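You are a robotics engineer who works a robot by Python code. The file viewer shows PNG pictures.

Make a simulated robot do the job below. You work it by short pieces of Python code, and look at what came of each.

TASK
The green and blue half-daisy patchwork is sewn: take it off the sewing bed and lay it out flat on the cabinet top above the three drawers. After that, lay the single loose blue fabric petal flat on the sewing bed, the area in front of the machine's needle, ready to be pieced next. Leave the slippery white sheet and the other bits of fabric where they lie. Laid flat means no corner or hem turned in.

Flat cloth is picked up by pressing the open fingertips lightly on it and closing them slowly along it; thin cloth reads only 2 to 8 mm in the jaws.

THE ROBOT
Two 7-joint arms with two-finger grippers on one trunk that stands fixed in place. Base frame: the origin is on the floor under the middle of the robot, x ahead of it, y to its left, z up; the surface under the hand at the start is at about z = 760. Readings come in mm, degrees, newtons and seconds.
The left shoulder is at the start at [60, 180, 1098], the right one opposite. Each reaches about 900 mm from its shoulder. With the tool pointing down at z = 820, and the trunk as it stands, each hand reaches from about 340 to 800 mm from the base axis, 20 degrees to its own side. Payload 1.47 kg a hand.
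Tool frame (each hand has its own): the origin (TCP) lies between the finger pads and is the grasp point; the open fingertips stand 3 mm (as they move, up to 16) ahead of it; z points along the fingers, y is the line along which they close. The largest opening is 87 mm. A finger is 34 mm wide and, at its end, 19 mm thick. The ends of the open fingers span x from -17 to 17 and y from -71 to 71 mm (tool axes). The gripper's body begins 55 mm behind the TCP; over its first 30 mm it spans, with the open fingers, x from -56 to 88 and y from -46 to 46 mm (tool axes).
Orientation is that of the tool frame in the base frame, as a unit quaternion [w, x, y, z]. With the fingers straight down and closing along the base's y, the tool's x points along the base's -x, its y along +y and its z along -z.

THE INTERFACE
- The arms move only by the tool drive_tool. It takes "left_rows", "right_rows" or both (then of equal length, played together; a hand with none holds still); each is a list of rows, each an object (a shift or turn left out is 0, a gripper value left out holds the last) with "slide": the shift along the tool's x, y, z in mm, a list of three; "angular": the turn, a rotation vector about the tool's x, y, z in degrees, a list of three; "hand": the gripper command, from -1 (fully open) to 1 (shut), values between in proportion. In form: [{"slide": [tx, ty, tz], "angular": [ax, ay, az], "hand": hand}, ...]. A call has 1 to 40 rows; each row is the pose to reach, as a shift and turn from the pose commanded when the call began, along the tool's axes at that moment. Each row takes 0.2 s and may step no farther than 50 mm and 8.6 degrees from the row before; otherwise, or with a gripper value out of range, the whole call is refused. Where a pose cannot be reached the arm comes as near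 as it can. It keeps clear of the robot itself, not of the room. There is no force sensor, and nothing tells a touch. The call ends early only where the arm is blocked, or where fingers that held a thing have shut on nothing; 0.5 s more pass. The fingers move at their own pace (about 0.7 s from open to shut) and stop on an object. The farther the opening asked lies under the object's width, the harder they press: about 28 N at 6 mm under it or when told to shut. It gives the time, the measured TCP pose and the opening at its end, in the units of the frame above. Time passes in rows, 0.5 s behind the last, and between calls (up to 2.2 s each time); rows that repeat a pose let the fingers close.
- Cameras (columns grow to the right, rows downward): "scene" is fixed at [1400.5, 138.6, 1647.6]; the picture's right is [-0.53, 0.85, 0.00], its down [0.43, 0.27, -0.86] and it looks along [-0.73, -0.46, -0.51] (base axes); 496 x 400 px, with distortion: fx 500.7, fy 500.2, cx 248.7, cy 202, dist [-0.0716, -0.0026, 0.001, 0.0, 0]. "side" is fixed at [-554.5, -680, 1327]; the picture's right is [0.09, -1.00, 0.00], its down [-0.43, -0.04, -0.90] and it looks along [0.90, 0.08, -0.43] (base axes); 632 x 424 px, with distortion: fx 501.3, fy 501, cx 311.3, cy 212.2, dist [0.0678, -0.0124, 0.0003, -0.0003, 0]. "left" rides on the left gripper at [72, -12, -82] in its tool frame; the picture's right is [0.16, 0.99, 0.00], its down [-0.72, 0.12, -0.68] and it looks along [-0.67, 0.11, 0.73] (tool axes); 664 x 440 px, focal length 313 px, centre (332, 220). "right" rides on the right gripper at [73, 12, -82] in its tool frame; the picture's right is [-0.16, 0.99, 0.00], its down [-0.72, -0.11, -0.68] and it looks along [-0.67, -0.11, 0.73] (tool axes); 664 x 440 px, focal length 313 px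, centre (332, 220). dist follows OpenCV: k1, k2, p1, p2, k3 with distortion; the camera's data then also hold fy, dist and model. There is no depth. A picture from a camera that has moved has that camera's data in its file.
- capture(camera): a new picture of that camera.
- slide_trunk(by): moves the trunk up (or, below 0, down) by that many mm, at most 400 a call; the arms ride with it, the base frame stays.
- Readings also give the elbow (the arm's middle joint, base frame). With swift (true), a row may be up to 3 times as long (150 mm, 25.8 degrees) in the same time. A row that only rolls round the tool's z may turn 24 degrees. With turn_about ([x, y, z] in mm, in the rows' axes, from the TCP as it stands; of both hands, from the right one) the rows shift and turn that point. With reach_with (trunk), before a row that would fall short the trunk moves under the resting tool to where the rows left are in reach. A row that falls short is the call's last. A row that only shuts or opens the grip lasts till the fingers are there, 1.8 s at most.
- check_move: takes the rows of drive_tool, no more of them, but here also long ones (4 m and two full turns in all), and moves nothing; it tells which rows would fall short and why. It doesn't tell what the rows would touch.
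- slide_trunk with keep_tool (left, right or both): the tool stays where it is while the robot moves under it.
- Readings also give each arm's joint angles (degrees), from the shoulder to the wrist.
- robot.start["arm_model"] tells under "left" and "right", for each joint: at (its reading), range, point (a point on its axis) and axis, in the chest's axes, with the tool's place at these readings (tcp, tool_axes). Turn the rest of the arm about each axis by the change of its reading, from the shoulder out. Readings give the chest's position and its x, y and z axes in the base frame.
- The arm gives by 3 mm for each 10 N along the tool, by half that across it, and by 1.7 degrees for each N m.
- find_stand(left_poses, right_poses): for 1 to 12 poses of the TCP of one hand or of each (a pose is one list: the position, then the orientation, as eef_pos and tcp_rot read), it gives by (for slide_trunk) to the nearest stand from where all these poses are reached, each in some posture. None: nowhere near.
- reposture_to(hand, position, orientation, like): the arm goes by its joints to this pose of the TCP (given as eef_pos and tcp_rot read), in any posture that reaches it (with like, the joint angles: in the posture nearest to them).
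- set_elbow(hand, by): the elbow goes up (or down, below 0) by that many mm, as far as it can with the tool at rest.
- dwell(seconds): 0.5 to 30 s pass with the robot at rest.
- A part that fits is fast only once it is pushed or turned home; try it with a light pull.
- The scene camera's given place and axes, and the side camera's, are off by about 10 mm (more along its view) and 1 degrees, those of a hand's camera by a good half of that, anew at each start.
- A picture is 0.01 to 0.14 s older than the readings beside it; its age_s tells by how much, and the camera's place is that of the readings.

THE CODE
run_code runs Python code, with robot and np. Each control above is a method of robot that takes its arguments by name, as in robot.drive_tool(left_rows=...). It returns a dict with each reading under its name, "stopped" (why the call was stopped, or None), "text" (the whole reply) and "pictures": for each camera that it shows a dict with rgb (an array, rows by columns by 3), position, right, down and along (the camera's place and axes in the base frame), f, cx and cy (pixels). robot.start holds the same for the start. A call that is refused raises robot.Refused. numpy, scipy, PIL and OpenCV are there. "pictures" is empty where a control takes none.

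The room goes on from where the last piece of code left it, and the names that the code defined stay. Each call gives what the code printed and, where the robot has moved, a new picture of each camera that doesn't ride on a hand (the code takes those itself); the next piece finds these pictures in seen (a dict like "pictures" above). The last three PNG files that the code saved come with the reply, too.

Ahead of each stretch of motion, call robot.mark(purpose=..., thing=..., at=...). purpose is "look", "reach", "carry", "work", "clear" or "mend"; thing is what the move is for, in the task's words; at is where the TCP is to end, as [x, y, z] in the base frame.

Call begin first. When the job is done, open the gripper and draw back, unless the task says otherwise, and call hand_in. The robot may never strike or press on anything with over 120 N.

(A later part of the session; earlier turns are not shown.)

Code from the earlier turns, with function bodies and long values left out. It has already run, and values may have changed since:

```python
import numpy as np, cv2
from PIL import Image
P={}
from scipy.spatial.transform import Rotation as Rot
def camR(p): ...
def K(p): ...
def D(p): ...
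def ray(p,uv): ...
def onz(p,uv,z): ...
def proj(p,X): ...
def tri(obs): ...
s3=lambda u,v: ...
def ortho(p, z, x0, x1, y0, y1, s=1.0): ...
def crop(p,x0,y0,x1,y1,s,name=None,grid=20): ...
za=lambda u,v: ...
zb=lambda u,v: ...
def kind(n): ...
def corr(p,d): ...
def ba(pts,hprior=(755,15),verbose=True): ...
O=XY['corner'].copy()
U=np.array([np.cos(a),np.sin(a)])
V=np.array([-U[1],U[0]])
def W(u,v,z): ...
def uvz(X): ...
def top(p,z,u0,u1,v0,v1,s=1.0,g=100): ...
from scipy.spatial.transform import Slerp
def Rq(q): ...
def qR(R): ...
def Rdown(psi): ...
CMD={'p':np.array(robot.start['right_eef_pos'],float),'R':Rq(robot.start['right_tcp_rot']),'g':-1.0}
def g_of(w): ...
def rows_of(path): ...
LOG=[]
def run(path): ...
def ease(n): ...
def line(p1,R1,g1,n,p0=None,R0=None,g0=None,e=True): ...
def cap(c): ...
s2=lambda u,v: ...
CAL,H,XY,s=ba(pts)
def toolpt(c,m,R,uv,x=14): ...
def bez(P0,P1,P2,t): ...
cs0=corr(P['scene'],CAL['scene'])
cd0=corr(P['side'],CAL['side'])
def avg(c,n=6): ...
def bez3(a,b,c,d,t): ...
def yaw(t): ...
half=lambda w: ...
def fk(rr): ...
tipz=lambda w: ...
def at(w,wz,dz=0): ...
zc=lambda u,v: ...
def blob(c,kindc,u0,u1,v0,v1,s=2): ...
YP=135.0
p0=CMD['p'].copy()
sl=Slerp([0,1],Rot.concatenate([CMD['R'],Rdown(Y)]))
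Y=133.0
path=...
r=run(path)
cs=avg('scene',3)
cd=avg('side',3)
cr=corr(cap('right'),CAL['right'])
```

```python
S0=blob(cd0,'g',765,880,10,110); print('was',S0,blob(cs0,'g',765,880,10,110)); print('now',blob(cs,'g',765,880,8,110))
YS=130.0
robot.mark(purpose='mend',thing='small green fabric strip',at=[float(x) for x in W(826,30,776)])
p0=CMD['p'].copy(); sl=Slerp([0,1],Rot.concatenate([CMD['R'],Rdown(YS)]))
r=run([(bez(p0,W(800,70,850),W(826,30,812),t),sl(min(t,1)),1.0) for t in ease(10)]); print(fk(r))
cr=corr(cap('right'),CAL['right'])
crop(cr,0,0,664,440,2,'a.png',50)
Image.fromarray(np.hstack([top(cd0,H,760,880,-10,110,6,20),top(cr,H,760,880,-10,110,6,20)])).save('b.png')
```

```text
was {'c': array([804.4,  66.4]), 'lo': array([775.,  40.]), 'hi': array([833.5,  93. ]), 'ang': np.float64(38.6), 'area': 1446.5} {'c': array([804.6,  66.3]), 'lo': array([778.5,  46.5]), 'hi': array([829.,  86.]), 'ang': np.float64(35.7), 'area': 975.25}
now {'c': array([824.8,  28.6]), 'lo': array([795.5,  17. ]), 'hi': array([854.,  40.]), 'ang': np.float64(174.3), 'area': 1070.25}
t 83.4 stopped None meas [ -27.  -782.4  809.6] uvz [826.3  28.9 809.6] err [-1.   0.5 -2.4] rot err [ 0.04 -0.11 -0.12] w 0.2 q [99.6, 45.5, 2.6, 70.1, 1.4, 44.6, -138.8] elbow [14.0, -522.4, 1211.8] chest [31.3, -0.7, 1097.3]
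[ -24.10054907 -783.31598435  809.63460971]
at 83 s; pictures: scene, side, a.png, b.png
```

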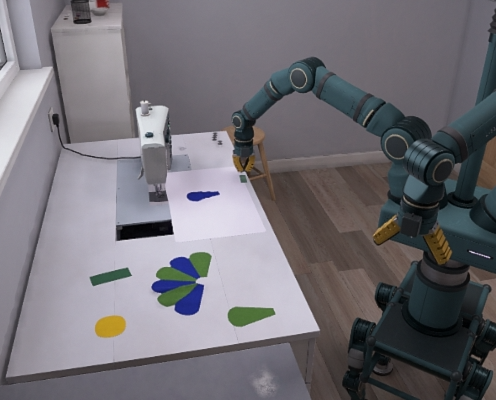

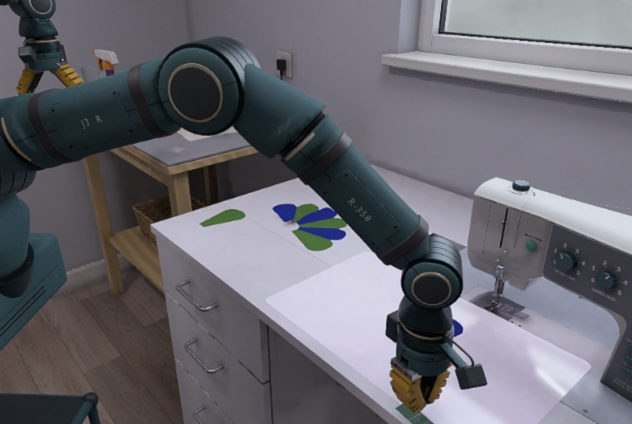

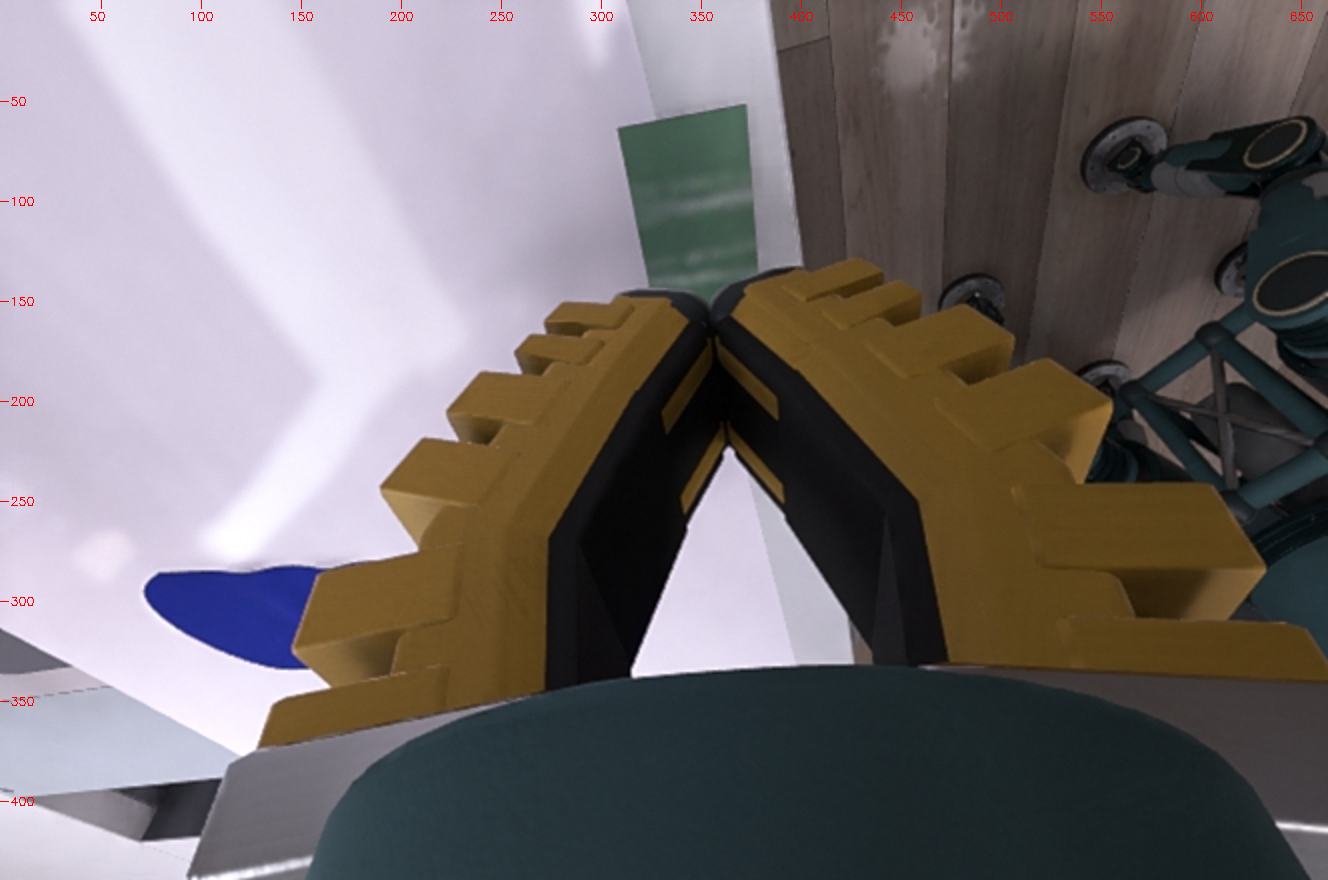

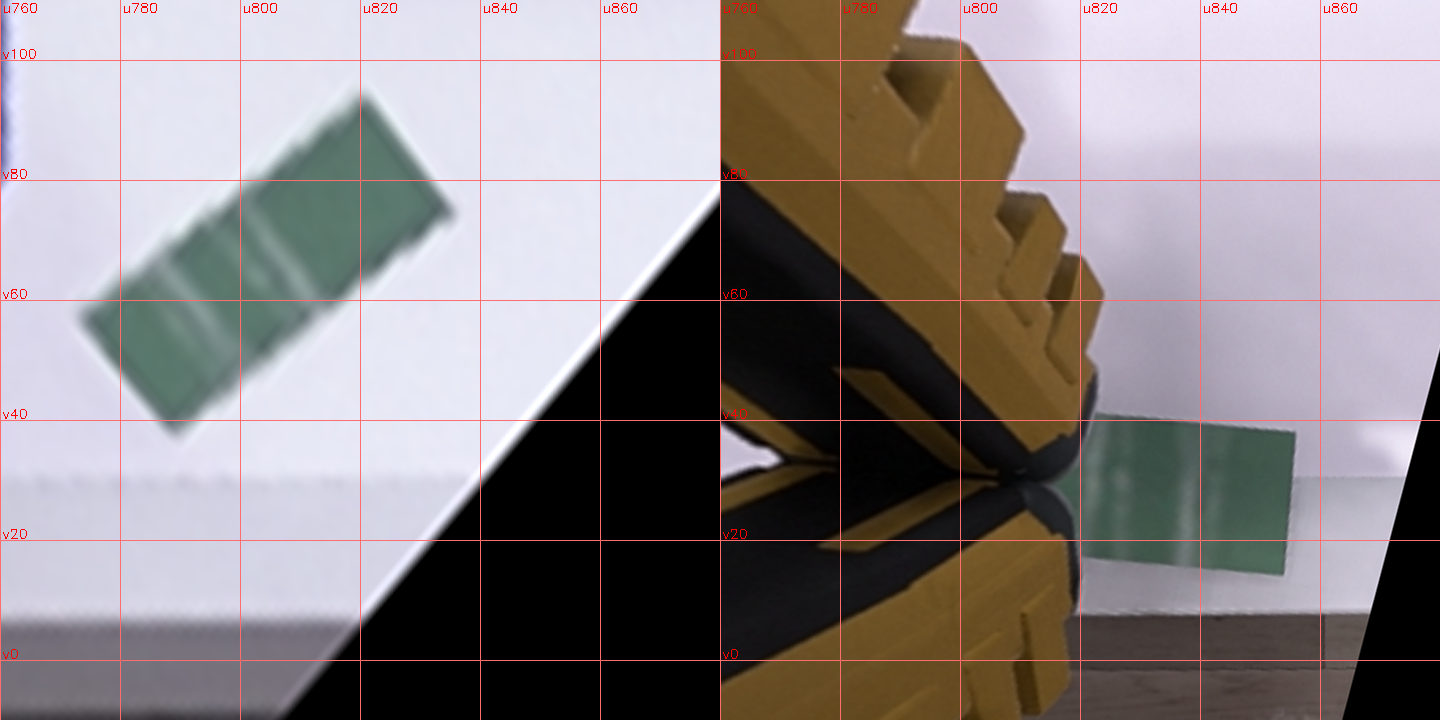

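```python
def stripview(c,cen,ang,s=12,L=72,Wd=34):
    a=np.radians(ang); e1=np.array([np.cos(a),np.sin(a)]); e2=np.array([-np.sin(a),np.cos(a)])
    xs=np.arange(-L/2,L/2,1/s); ys=np.arange(Wd/2,-Wd/2,-1/s); X,Yy=np.meshgrid(xs,ys)
    Q=np.array(cen)+X.ravel()[:,None]*e1+Yy.ravel()[:,None]*e2
    Wp=np.c_[O+Q[:,:1]*U+Q[:,1:]*V,np.full(len(Q),H)]
    uv=proj(c,Wp).astype(np.float32)
    im=cv2.remap(c['rgb'].astype(np.float32),uv[:,0].reshape(X.shape),uv[:,1].reshape(X.shape),cv2.INTER_CUBIC)
    g=im.mean(2); core=g[int(9*s):int(25*s),int(10*s):int(62*s)]; core=core[core>30]; md=np.median(core)
    return np.clip((g-md)*5+70,0,255).astype(np.uint8)
ps=[cap('right') for _ in range(8)]; cr=corr(dict(ps[0],rgb=np.mean([p['rgb'] for p in ps],0).round().astype(np.uint8)),CAL['right'])
sides=[rr['pictures']['side'] for rr in LOG[8:-1] if 'side' in rr.get('pictures',{})]
print(len(sides))
cdA=corr(dict(sides[0],rgb=np.mean([p['rgb'] for p in sides],0)),CAL['side']) if sides else cd
cd00=corr(dict(P['side'],rgb=(P['side']['rgb'].astype(float)+robot.start['pictures']['side']['rgb'])/2),CAL['side'])
Image.fromarray(np.vstack([stripview(cd00,(804.4,66.2),38.2),stripview(cdA,(825.5,29),175),stripview(cr,(825,28.7),175)])).save('a.png')
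```

```text
0
at 83 s; pictures: a.png
```

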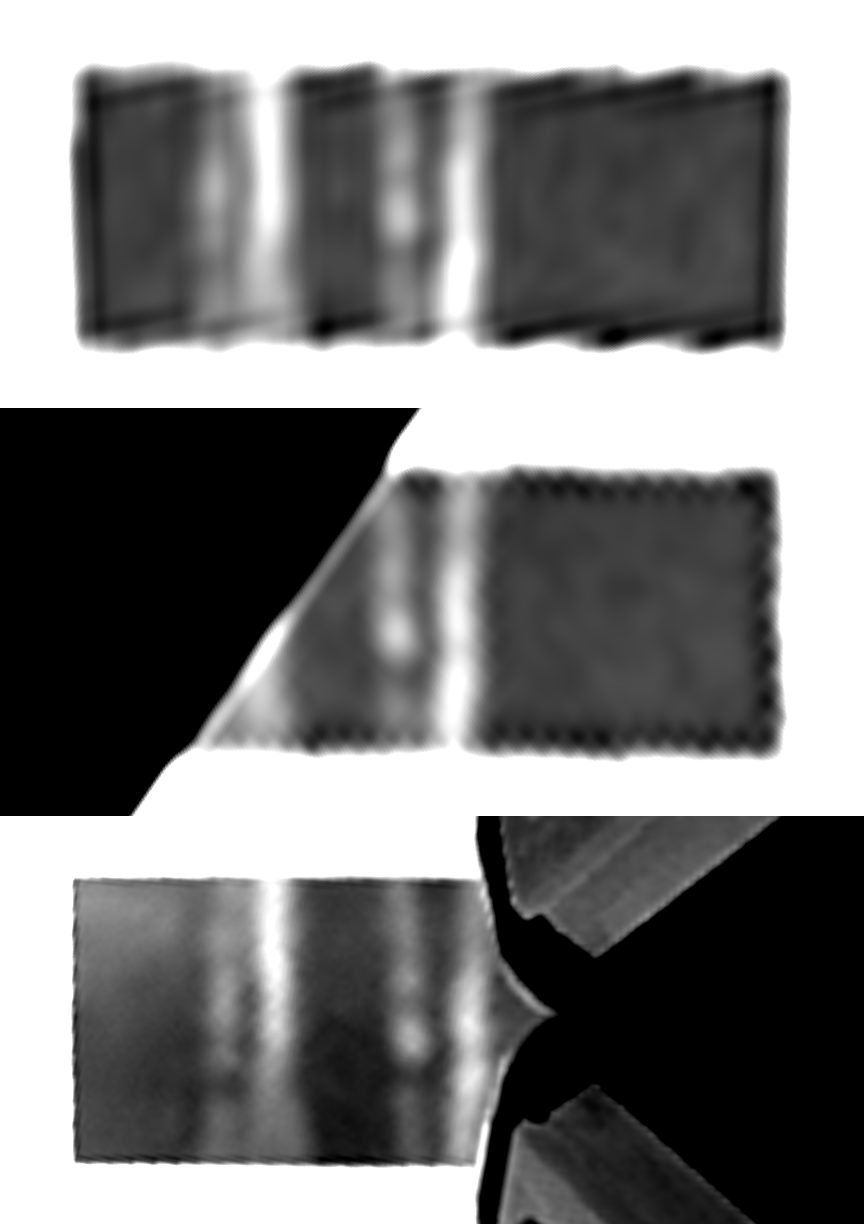

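```python
robot.mark(purpose='mend',thing='small green fabric strip',at=[float(x) for x in W(825.5,30,774)])
r=run([(W(825.5,30,z),Rdown(YS),1.0) for z in (808,799,789,782,777,774)]); print(fk(r))
cr=corr(cap('right'),CAL['right'])
crop(cr,0,0,664,440,2,'a.png',50)
crop(cap('side'),370,350,470,424,9,'b.png',10);
```

```text
t 84.9 stopped None meas [ -25.5 -782.7  776.5] uvz [825.5  30.2 776.5] err [ 0.1 -0.1  2.5] rot err [-0.07 -0.15 -0.12] w 0.2 q [99.4, 49.7, 2.6, 67.9, 1.2, 42.5, -138.7] elbow [11.0, -530.4, 1187.5] chest [29.7, 0.5, 1096.7]
[ -25.96423433 -782.49998238  774.28920216]
at 85 s; pictures: scene, side, a.png, b.png
```

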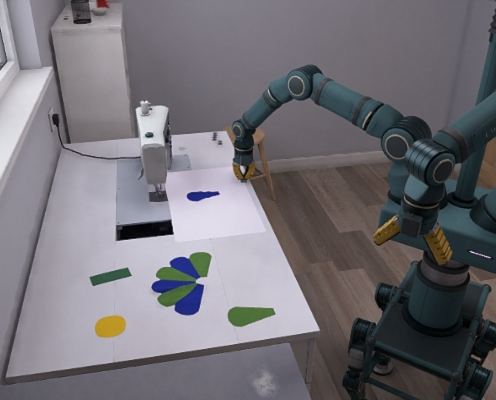

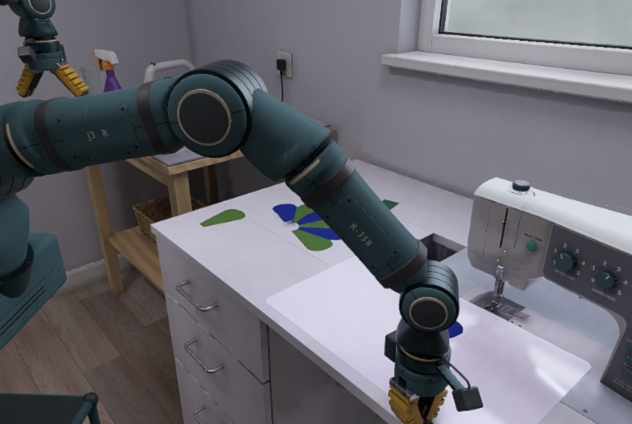

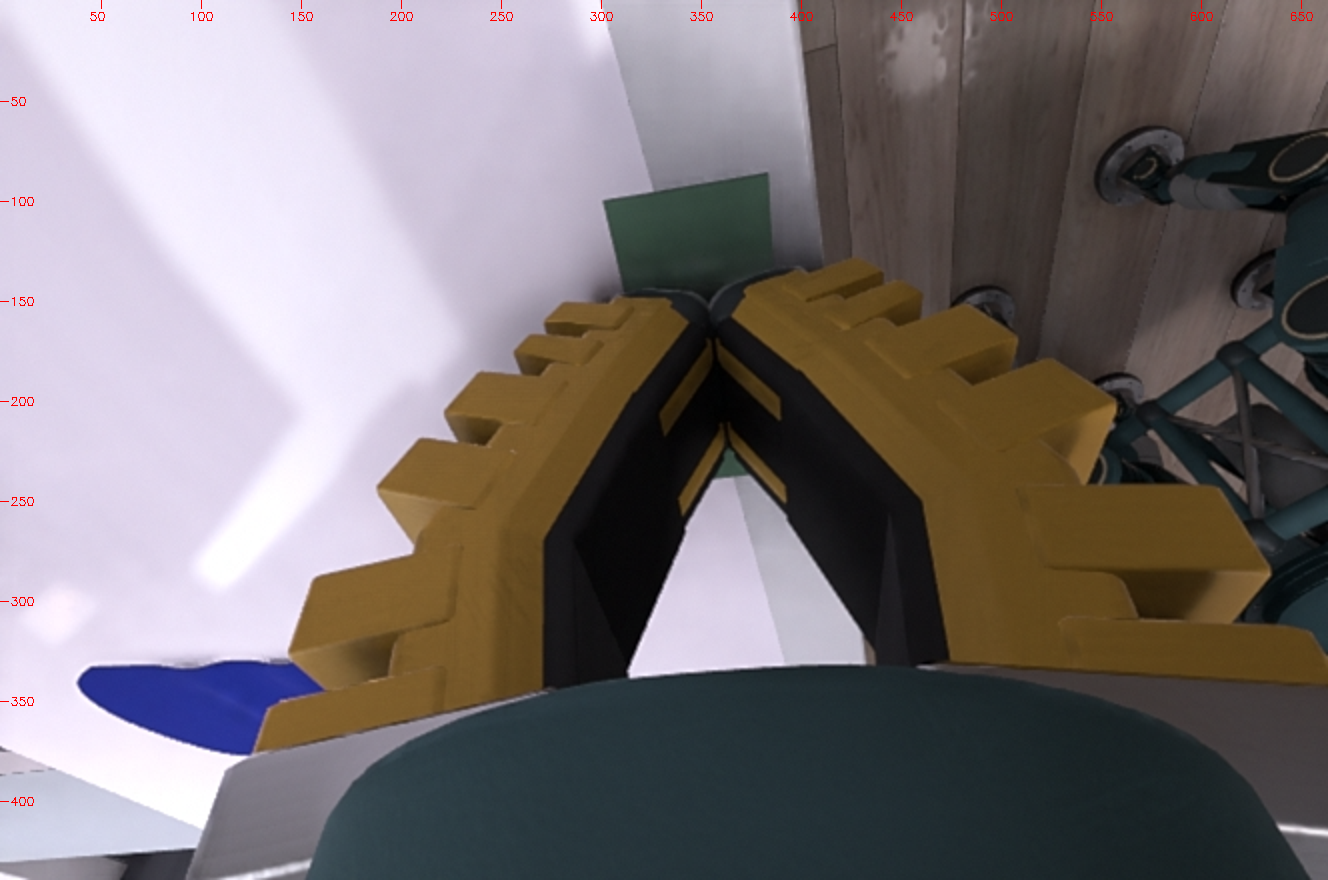

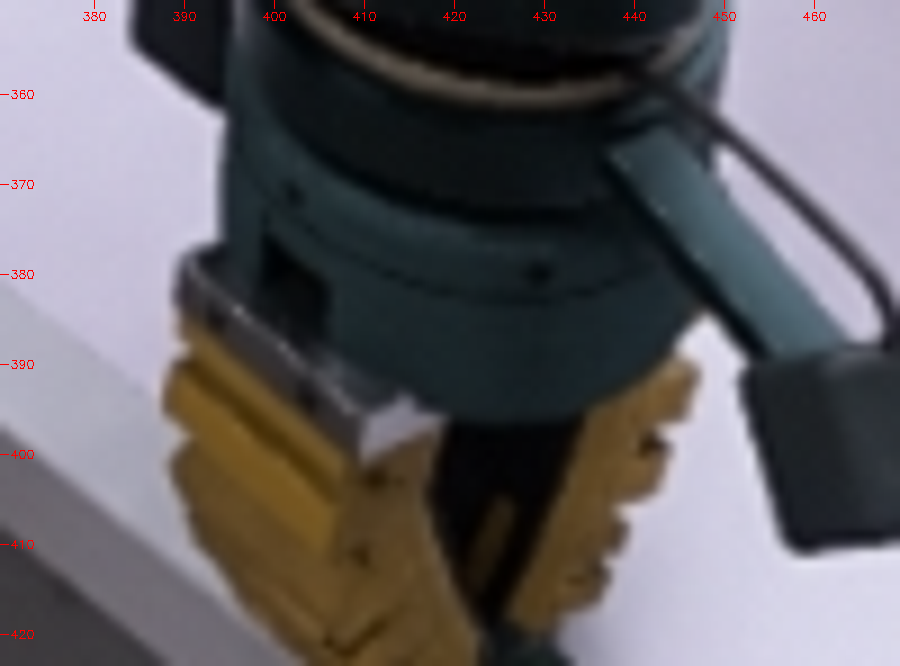

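```python
robot.mark(purpose='mend',thing='small green fabric strip',at=[float(x) for x in W(805,66,774.5)])
p0=CMD['p'].copy(); p1=W(811,57,774.5)
r=run([(p0+(p1-p0)*t,Rdown(YS-25*t*t),1.0) for t in ease(8)]); print(fk(r))
cs=avg('scene',3); cd=avg('side',3); cr=corr(cap('right'),CAL['right'])
crop(cr,0,0,664,440,2,'a.png',50)
Image.fromarray(np.hstack([top(cs0,H,420,980,-10,360,1.4,50),top(cs,H,420,980,-10,360,1.4,50)])).save('b.png')
```

```text
t 86.8 stopped None meas [   2.6 -791.5  775.3] uvz [811.8  56.3 775.3] err [-1.1 -0.   0.8] rot err [-0.21 -0.14  0.06] w 0.2 q [93.6, 50.1, -3.3, 66.5, 6.6, 43.4, -114.3] elbow [37.3, -534.8, 1187.2] chest [29.6, 0.1, 1096.6]
[   2.24280464 -791.03911127  775.21532873]
at 87 s; pictures: scene, side, a.png, b.png
```

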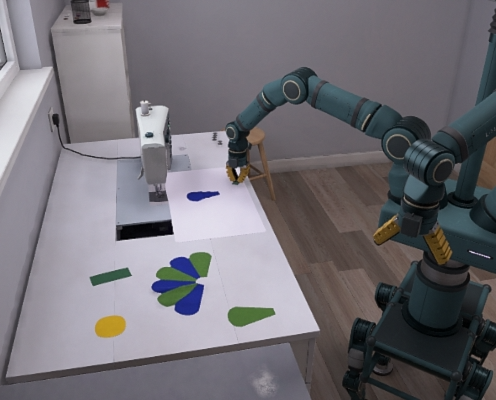

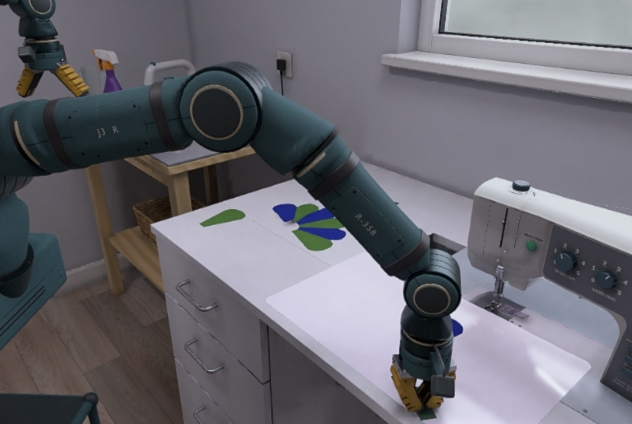

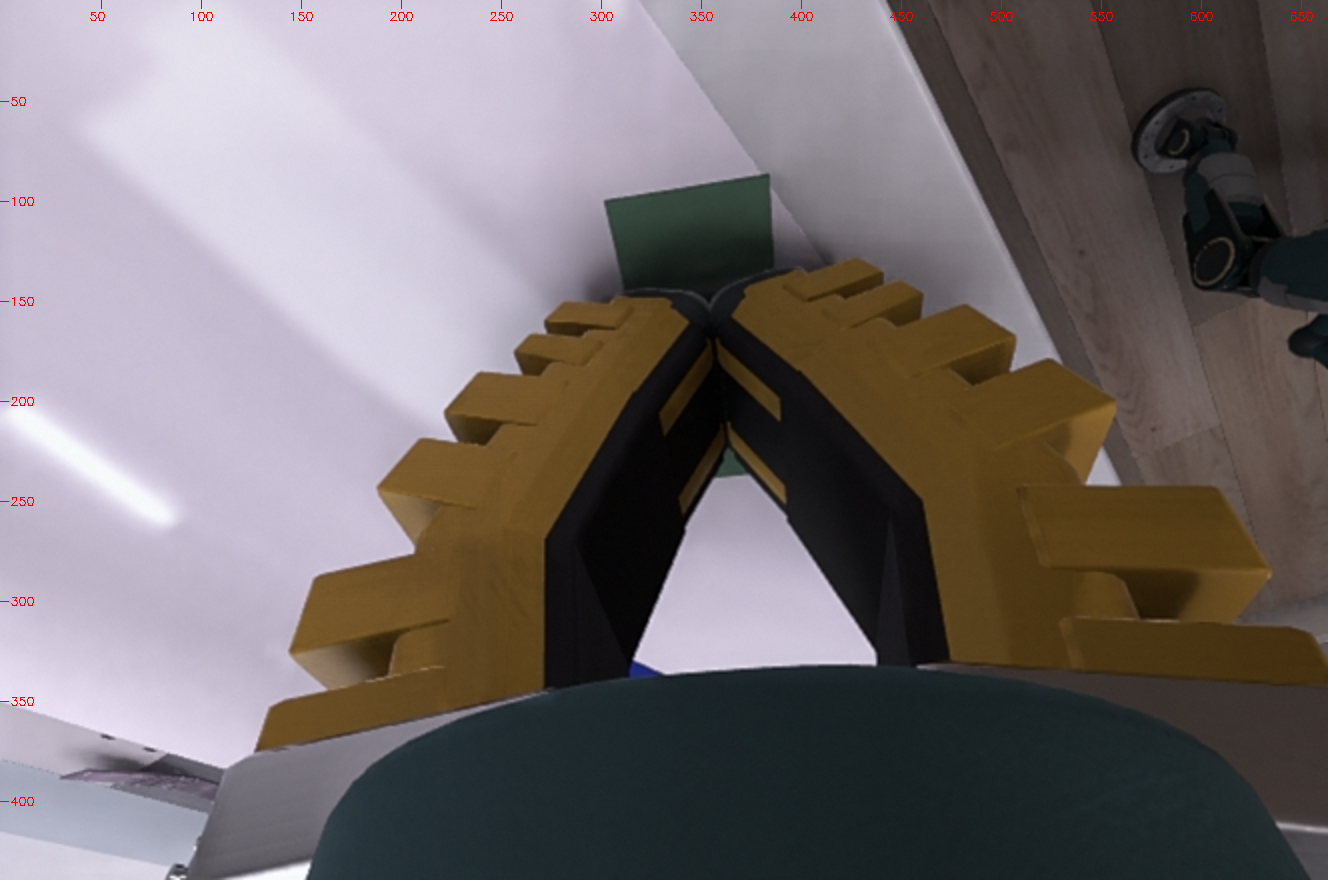

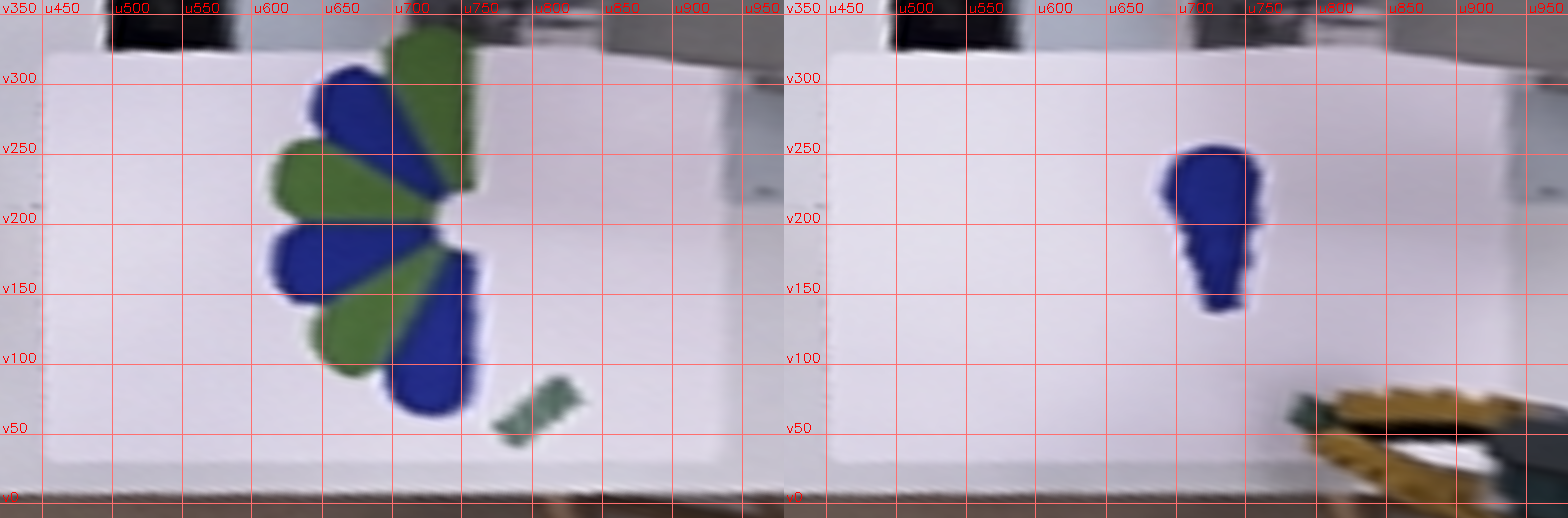

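```python
robot.mark(purpose='mend',thing='small green fabric strip',at=[float(x) for x in W(804.4,66.3,774.5)])
p0=CMD['p'].copy(); p1=W(804.4,66.3,774.5)
ts=np.cumsum([.3,.7]+[1]*13+[.7,.3]); ts/=ts[-1]
path=[(p0+(p1-p0)*min(1,1.6*t),Rdown(105-112*t),1.0) for t in ts]
print(robot.check_move(right_rows=rows_of(path))['text'])
r=run(path)
crop(cap('right'),0,0,664,440,1,'c.png',50)
robot.mark(purpose='clear',thing='small green fabric strip',at=[float(x) for x in W(760,85,870)])
path=[(W(804.4,66.3,z),Rdown(-7),1.0) for z in (777,783)]
path+=[(bez(W(804.4,66.3,783),W(804.4,66.3,860),W(760,85,870),t),Rdown(-7+8*t*t),g_of(40*t)) for t in [.1,.28,.5,.72,.9,1]]
r=run(path)
cs=avg('scene',6); cd=avg('side',6); cr=corr(cap('right'),CAL['right'])
S1=blob(cd,'g',765,880,10,110); print(S0,S1)
Image.fromarray(np.vstack([stripview(cd00,(804.4,66.2),38.2),stripview(cd,(804.4,66.2),38.2)])).save('a.png')
Image.fromarray(np.hstack([top(cd,H,70,420,180,470,2.2,50),top(cs,H,70,420,180,470,2.2,50)])).save('b.png')
```

```text
every row is in reach
t 90.5 stopped None meas [  16.4 -792.9  775.5] uvz [803.   67.  775.5] err [1.5 0.5 1. ] rot err [-0.25 -0.07  0.19] w 0.2 q [80.0, 52.9, -27.4, 66.4, 32.0, 46.9, -15.3] elbow [98.3, -535.6, 1172.0] chest [29.7, 0.1, 1097.0]
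t 93.1 stopped None meas [  61.3 -775.8  869.5] uvz [759.1  86.6 869.5] err [ 1.7 -0.5 -0.5] rot err [-0.08 -0.08 -0.03] w 42.4 q [71.0, 40.3, -31.4, 76.2, 27.3, 49.9, -18.0] elbow [126.5, -504.4, 1253.0] chest [30.5, 0.3, 1098.9]
{'c': array([804.4,  66.4]), 'lo': array([775.,  40.]), 'hi': array([833.5,  93. ]), 'ang': np.float64(38.6), 'area': 1446.5} {'c': array([805.1,  68.4]), 'lo': array([776.5,  42. ]), 'hi': array([834.,  95.]), 'ang': np.float64(40.3), 'area': 1385.25}
at 93 s; pictures: scene, side, c.png, a.png, b.png
```

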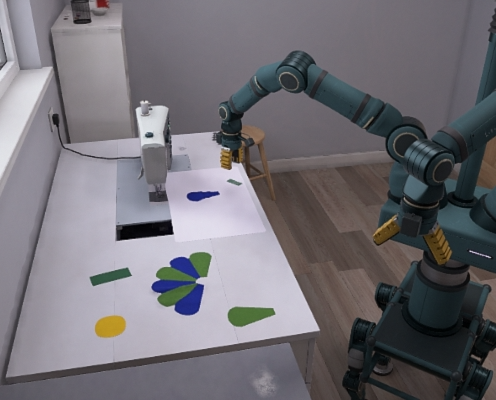

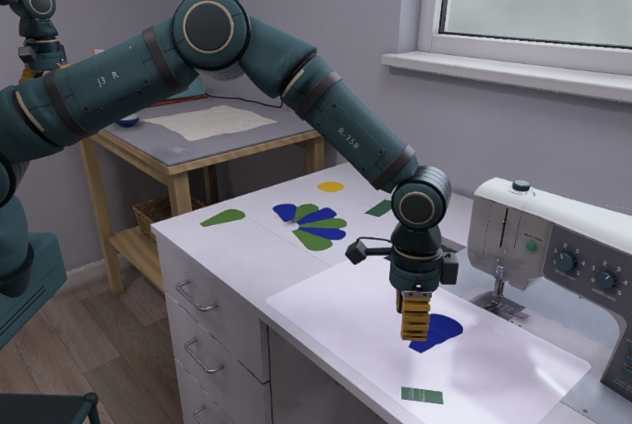

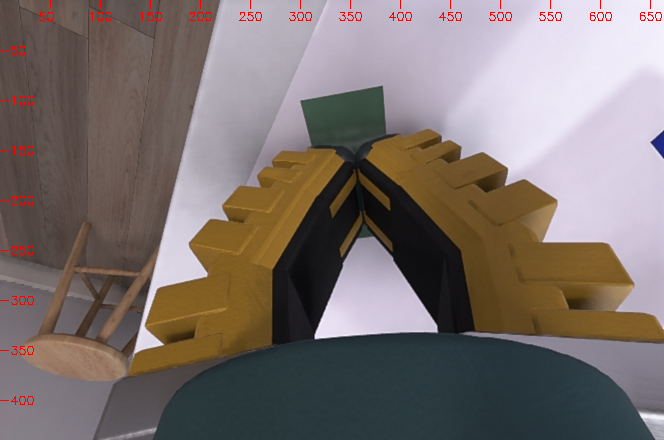

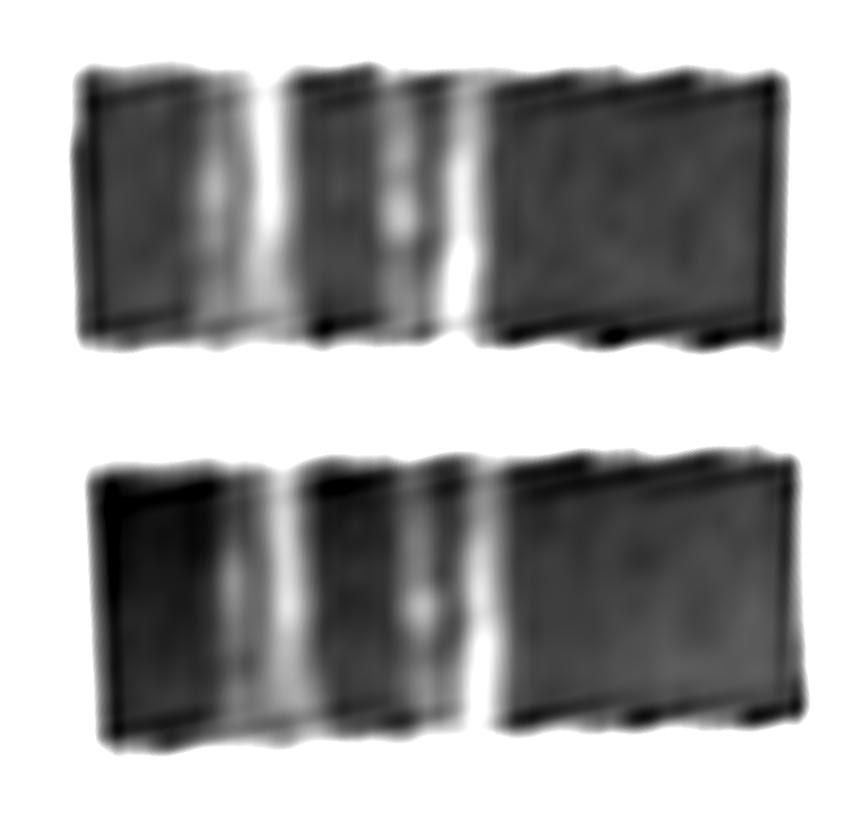

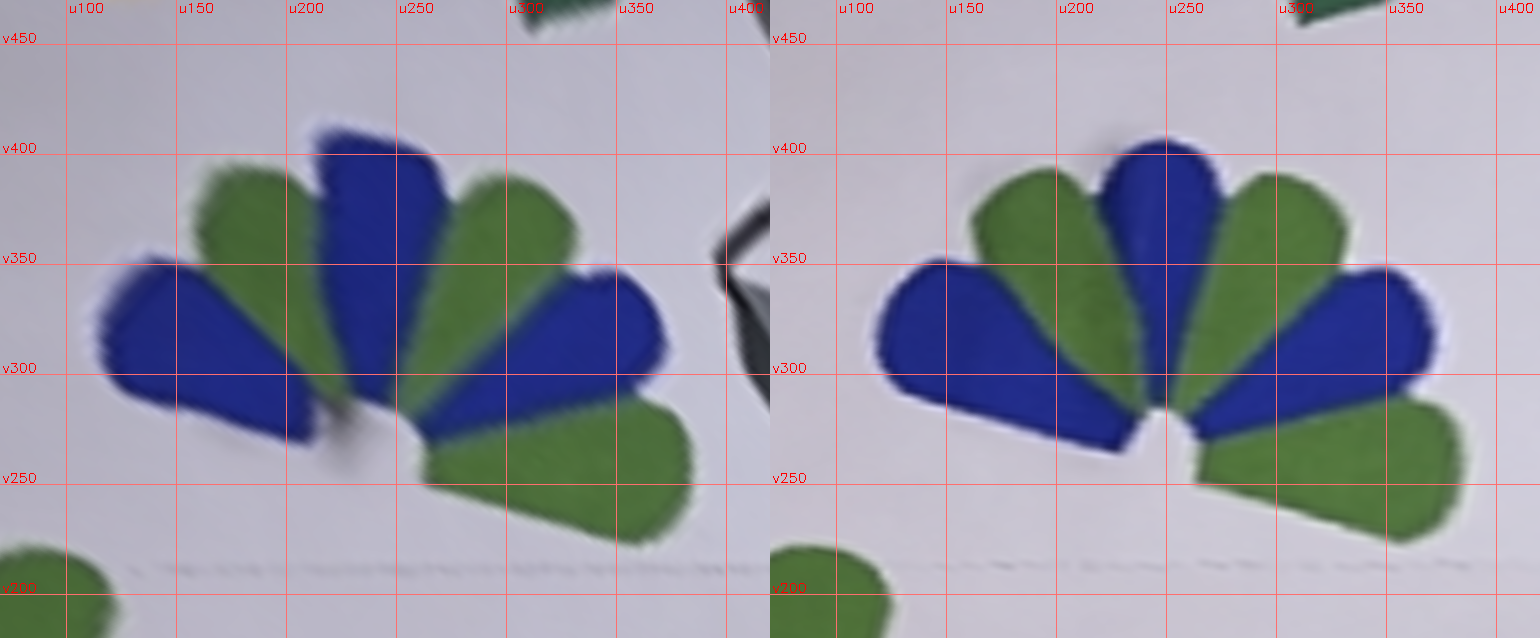

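```python
def area(c,u0,u1,v0,v1,s=2):
    im=top(c,H,u0,u1,v0,v1,s,0).astype(int); rr=im[...,0]
    bg=np.percentile(rr,75); mk=rr<(bg+55)/2
    n,l,st,ce=cv2.connectedComponentsWithStats(mk.astype(np.uint8)); i=1+np.argmax(st[1:,4])
    yy,xx=np.nonzero(l==i); Q=np.c_[u0+xx/s,v1-yy/s].astype(np.float32); hull=cv2.convexHull(Q)[:,0]
    return len(Q)/s/s, Q.mean(0).round(0), np.linalg.norm(hull[:,None]-hull[None],axis=2).max().round(1)
print('patch before',area(cs0,590,768,45,342),area(cd0,590,768,45,342))
print('patch now',area(cs,100,390,215,430),area(cd,100,390,215,430))
print('petal before',area(cs0,260,380,40,200),'now',area(cs,670,790,115,280))
for n,b in {'green petal':(30,140,80,235),'big strip':(265,370,440,590)}.items(): print(n,area(cs0,*b),area(cs,*b))
print('crease top',uvz(tri([(cd,proj(cd,W(211,290,H))[0]),(cs,proj(cs,W(238,279,H))[0])])[0]).round(1),H)
crop(cd,260,190,355,258,11,'a.png',10); crop(cs,135,240,225,325,10,'b.png',10);
```

```text
patch before (30335.0, array([697., 204.], dtype=float32), np.float32(282.4)) (30636.0, array([697., 203.], dtype=float32), np.float32(282.8))
patch now (29474.25, array([260., 317.], dtype=float32), np.float32(274.4)) (30057.75, array([258., 318.], dtype=float32), np.float32(279.3))
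petal before (6302.0, array([320., 128.], dtype=float32), np.float32(122.6)) now (5873.5, array([728., 205.], dtype=float32), np.float32(120.1))
green petal (6117.5, array([ 88., 169.], dtype=float32), np.float32(122.1)) (6129.5, array([ 88., 169.], dtype=float32), np.float32(122.1))
big strip (4917.0, array([319., 518.], dtype=float32), np.float32(118.0)) (4921.75, array([319., 518.], dtype=float32), np.float32(118.1))
crease top [225.9 279.5 767.7] 758.2371479082996
at 93 s; pictures: a.png, b.png
```

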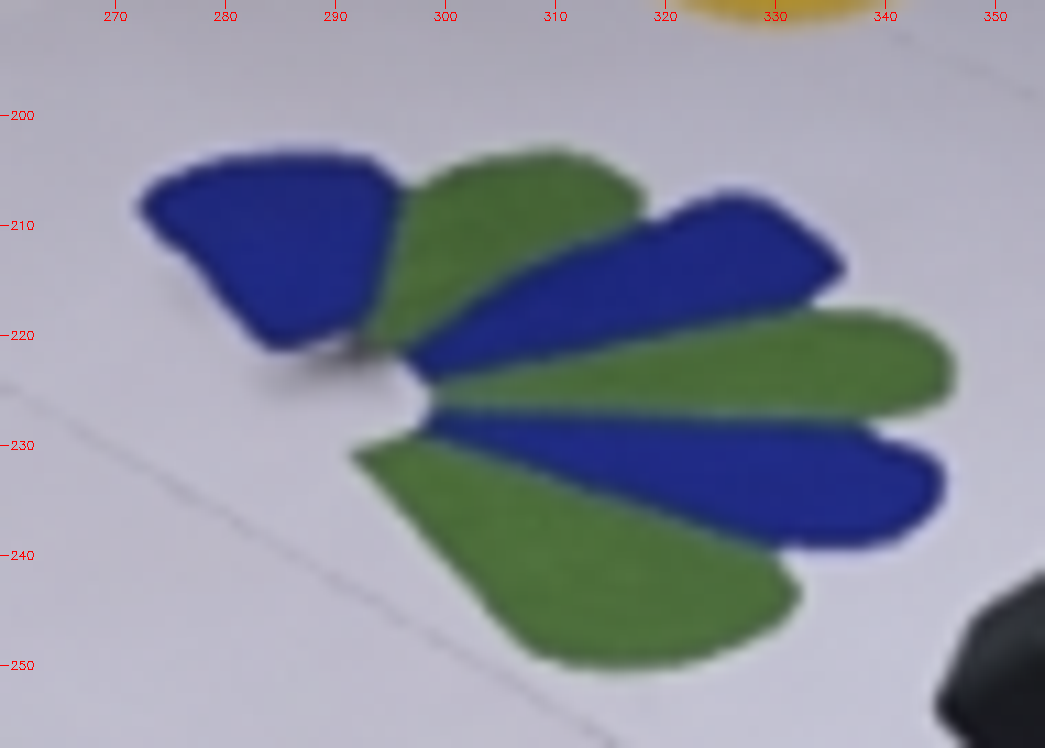

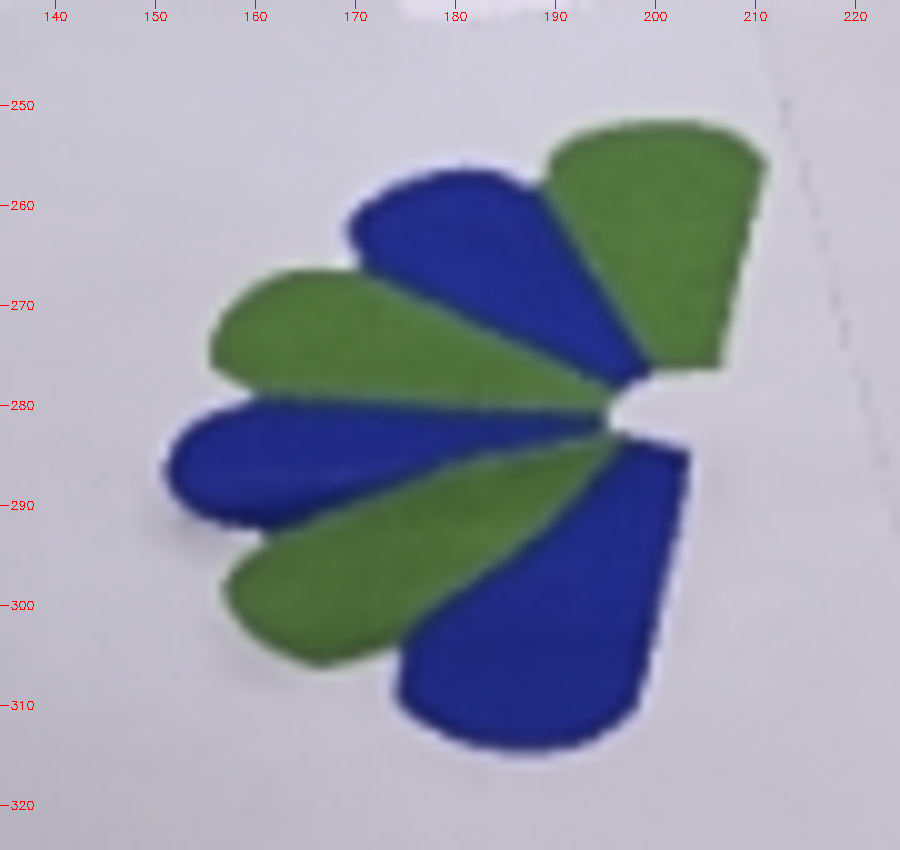

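```python
pe=W(640,20,1000)
robot.mark(purpose='clear',thing='sewing bed',at=[float(x) for x in pe])
r=run(line(pe,CMD['R'],-1.0,9))
cs=avg('scene',4); cd=avg('side',4)
print('petal',area(cd0,260,380,40,200),area(cd,670,790,115,280),blob(cd,'b',670,790,115,280),'strip',blob(cd,'g',765,880,10,110))
Image.fromarray(np.vstack([top(cs0,H,-20,1000,-20,600,1.1),top(cs,H,-20,1000,-20,600,1.1)])).save('a.png')
crop(cd,180,150,600,424,3,'b.png',0);
```

```text
t 95.2 stopped None meas [  99.3 -644.8  997.8] uvz [639.7  20.6 997.8] err [ 0.6 -0.3 -2.2] rot err [-0.24 -0.08  0.05] w 86.2 q [48.4, 9.9, -40.6, 107.6, 8.0, 44.7, -3.2] elbow [101.2, -379.2, 1401.3] chest [30.5, 0.3, 1098.9]
petal (6342.5, array([319., 126.], dtype=float32), np.float32(123.5)) (6019.75, array([727., 204.], dtype=float32), np.float32(120.9)) {'c': array([726.8, 203.5]), 'lo': array([690. , 137.5]), 'hi': array([759. , 254.5]), 'ang': np.float64(95.5), 'area': 5666.75} strip {'c': array([804.6,  67.7]), 'lo': array([775.5,  40.5]), 'hi': array([833.5,  95. ]), 'ang': np.float64(40.3), 'area': 1461.25}
at 95 s; pictures: scene, side, a.png, b.png
```

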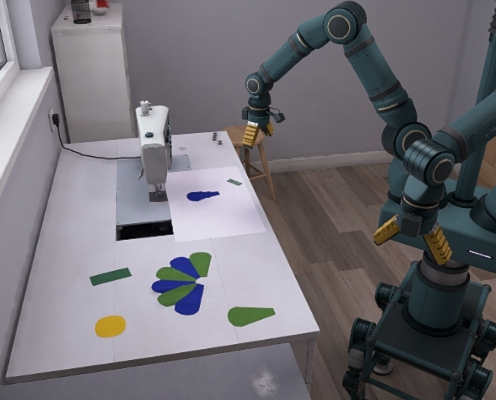

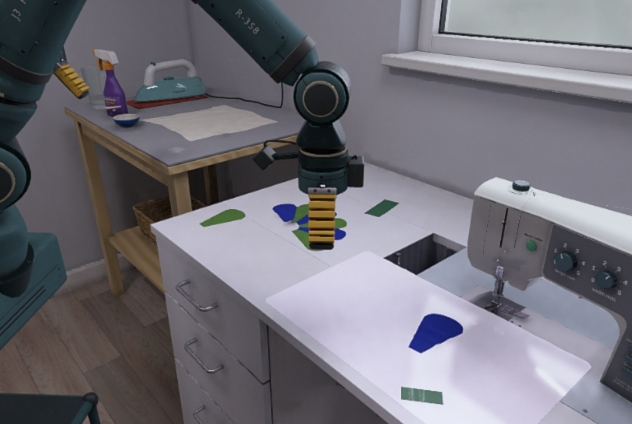

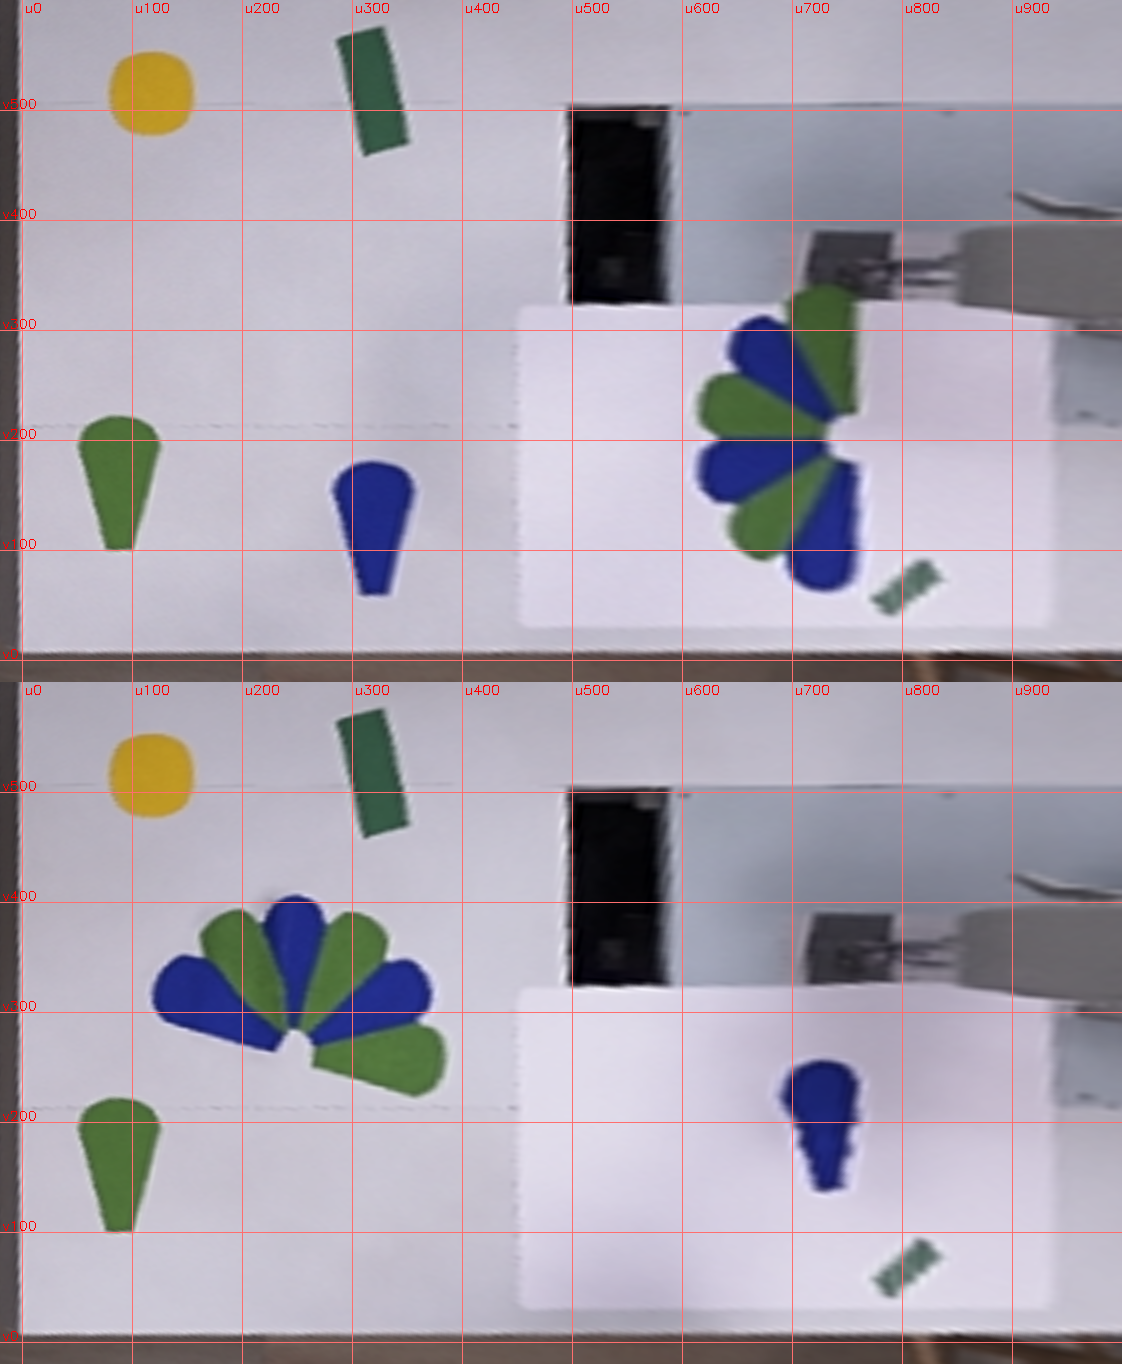

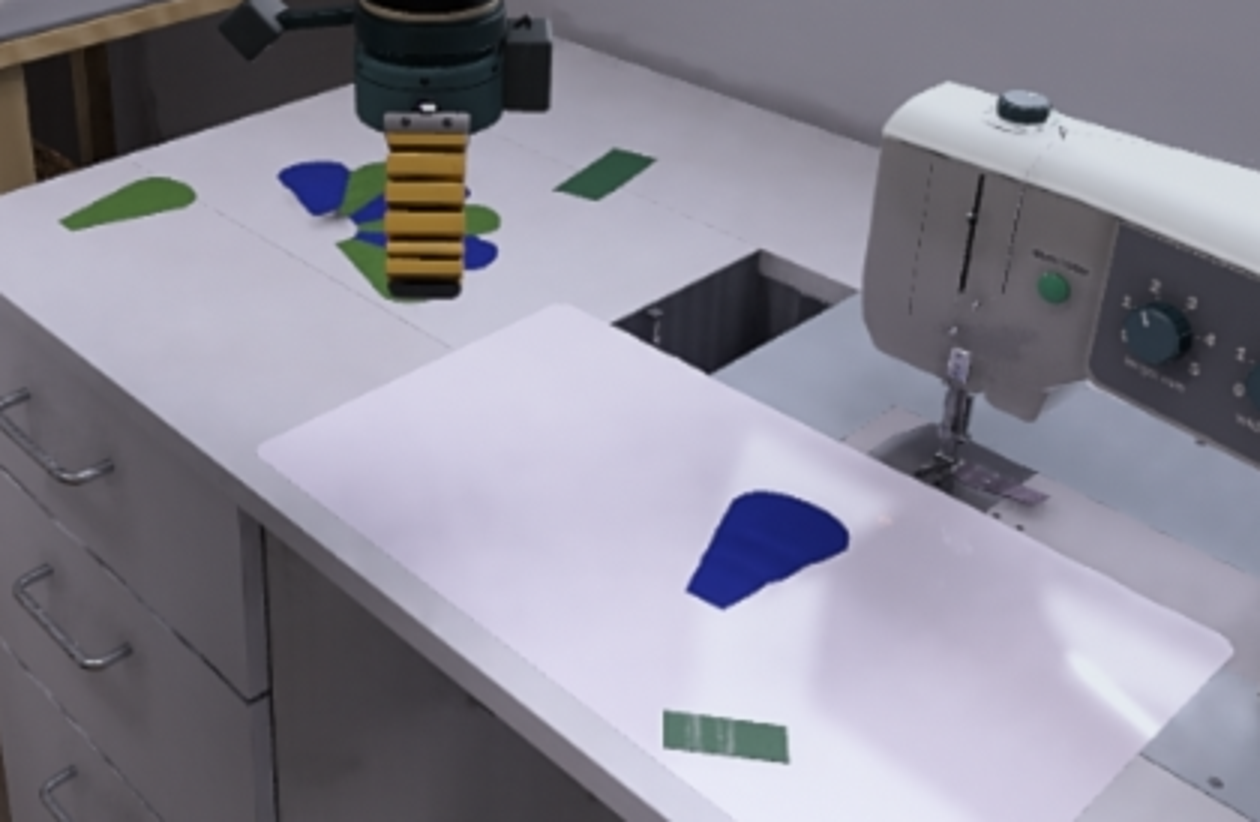

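Request:
hand_in()

```text
Handed in.
```

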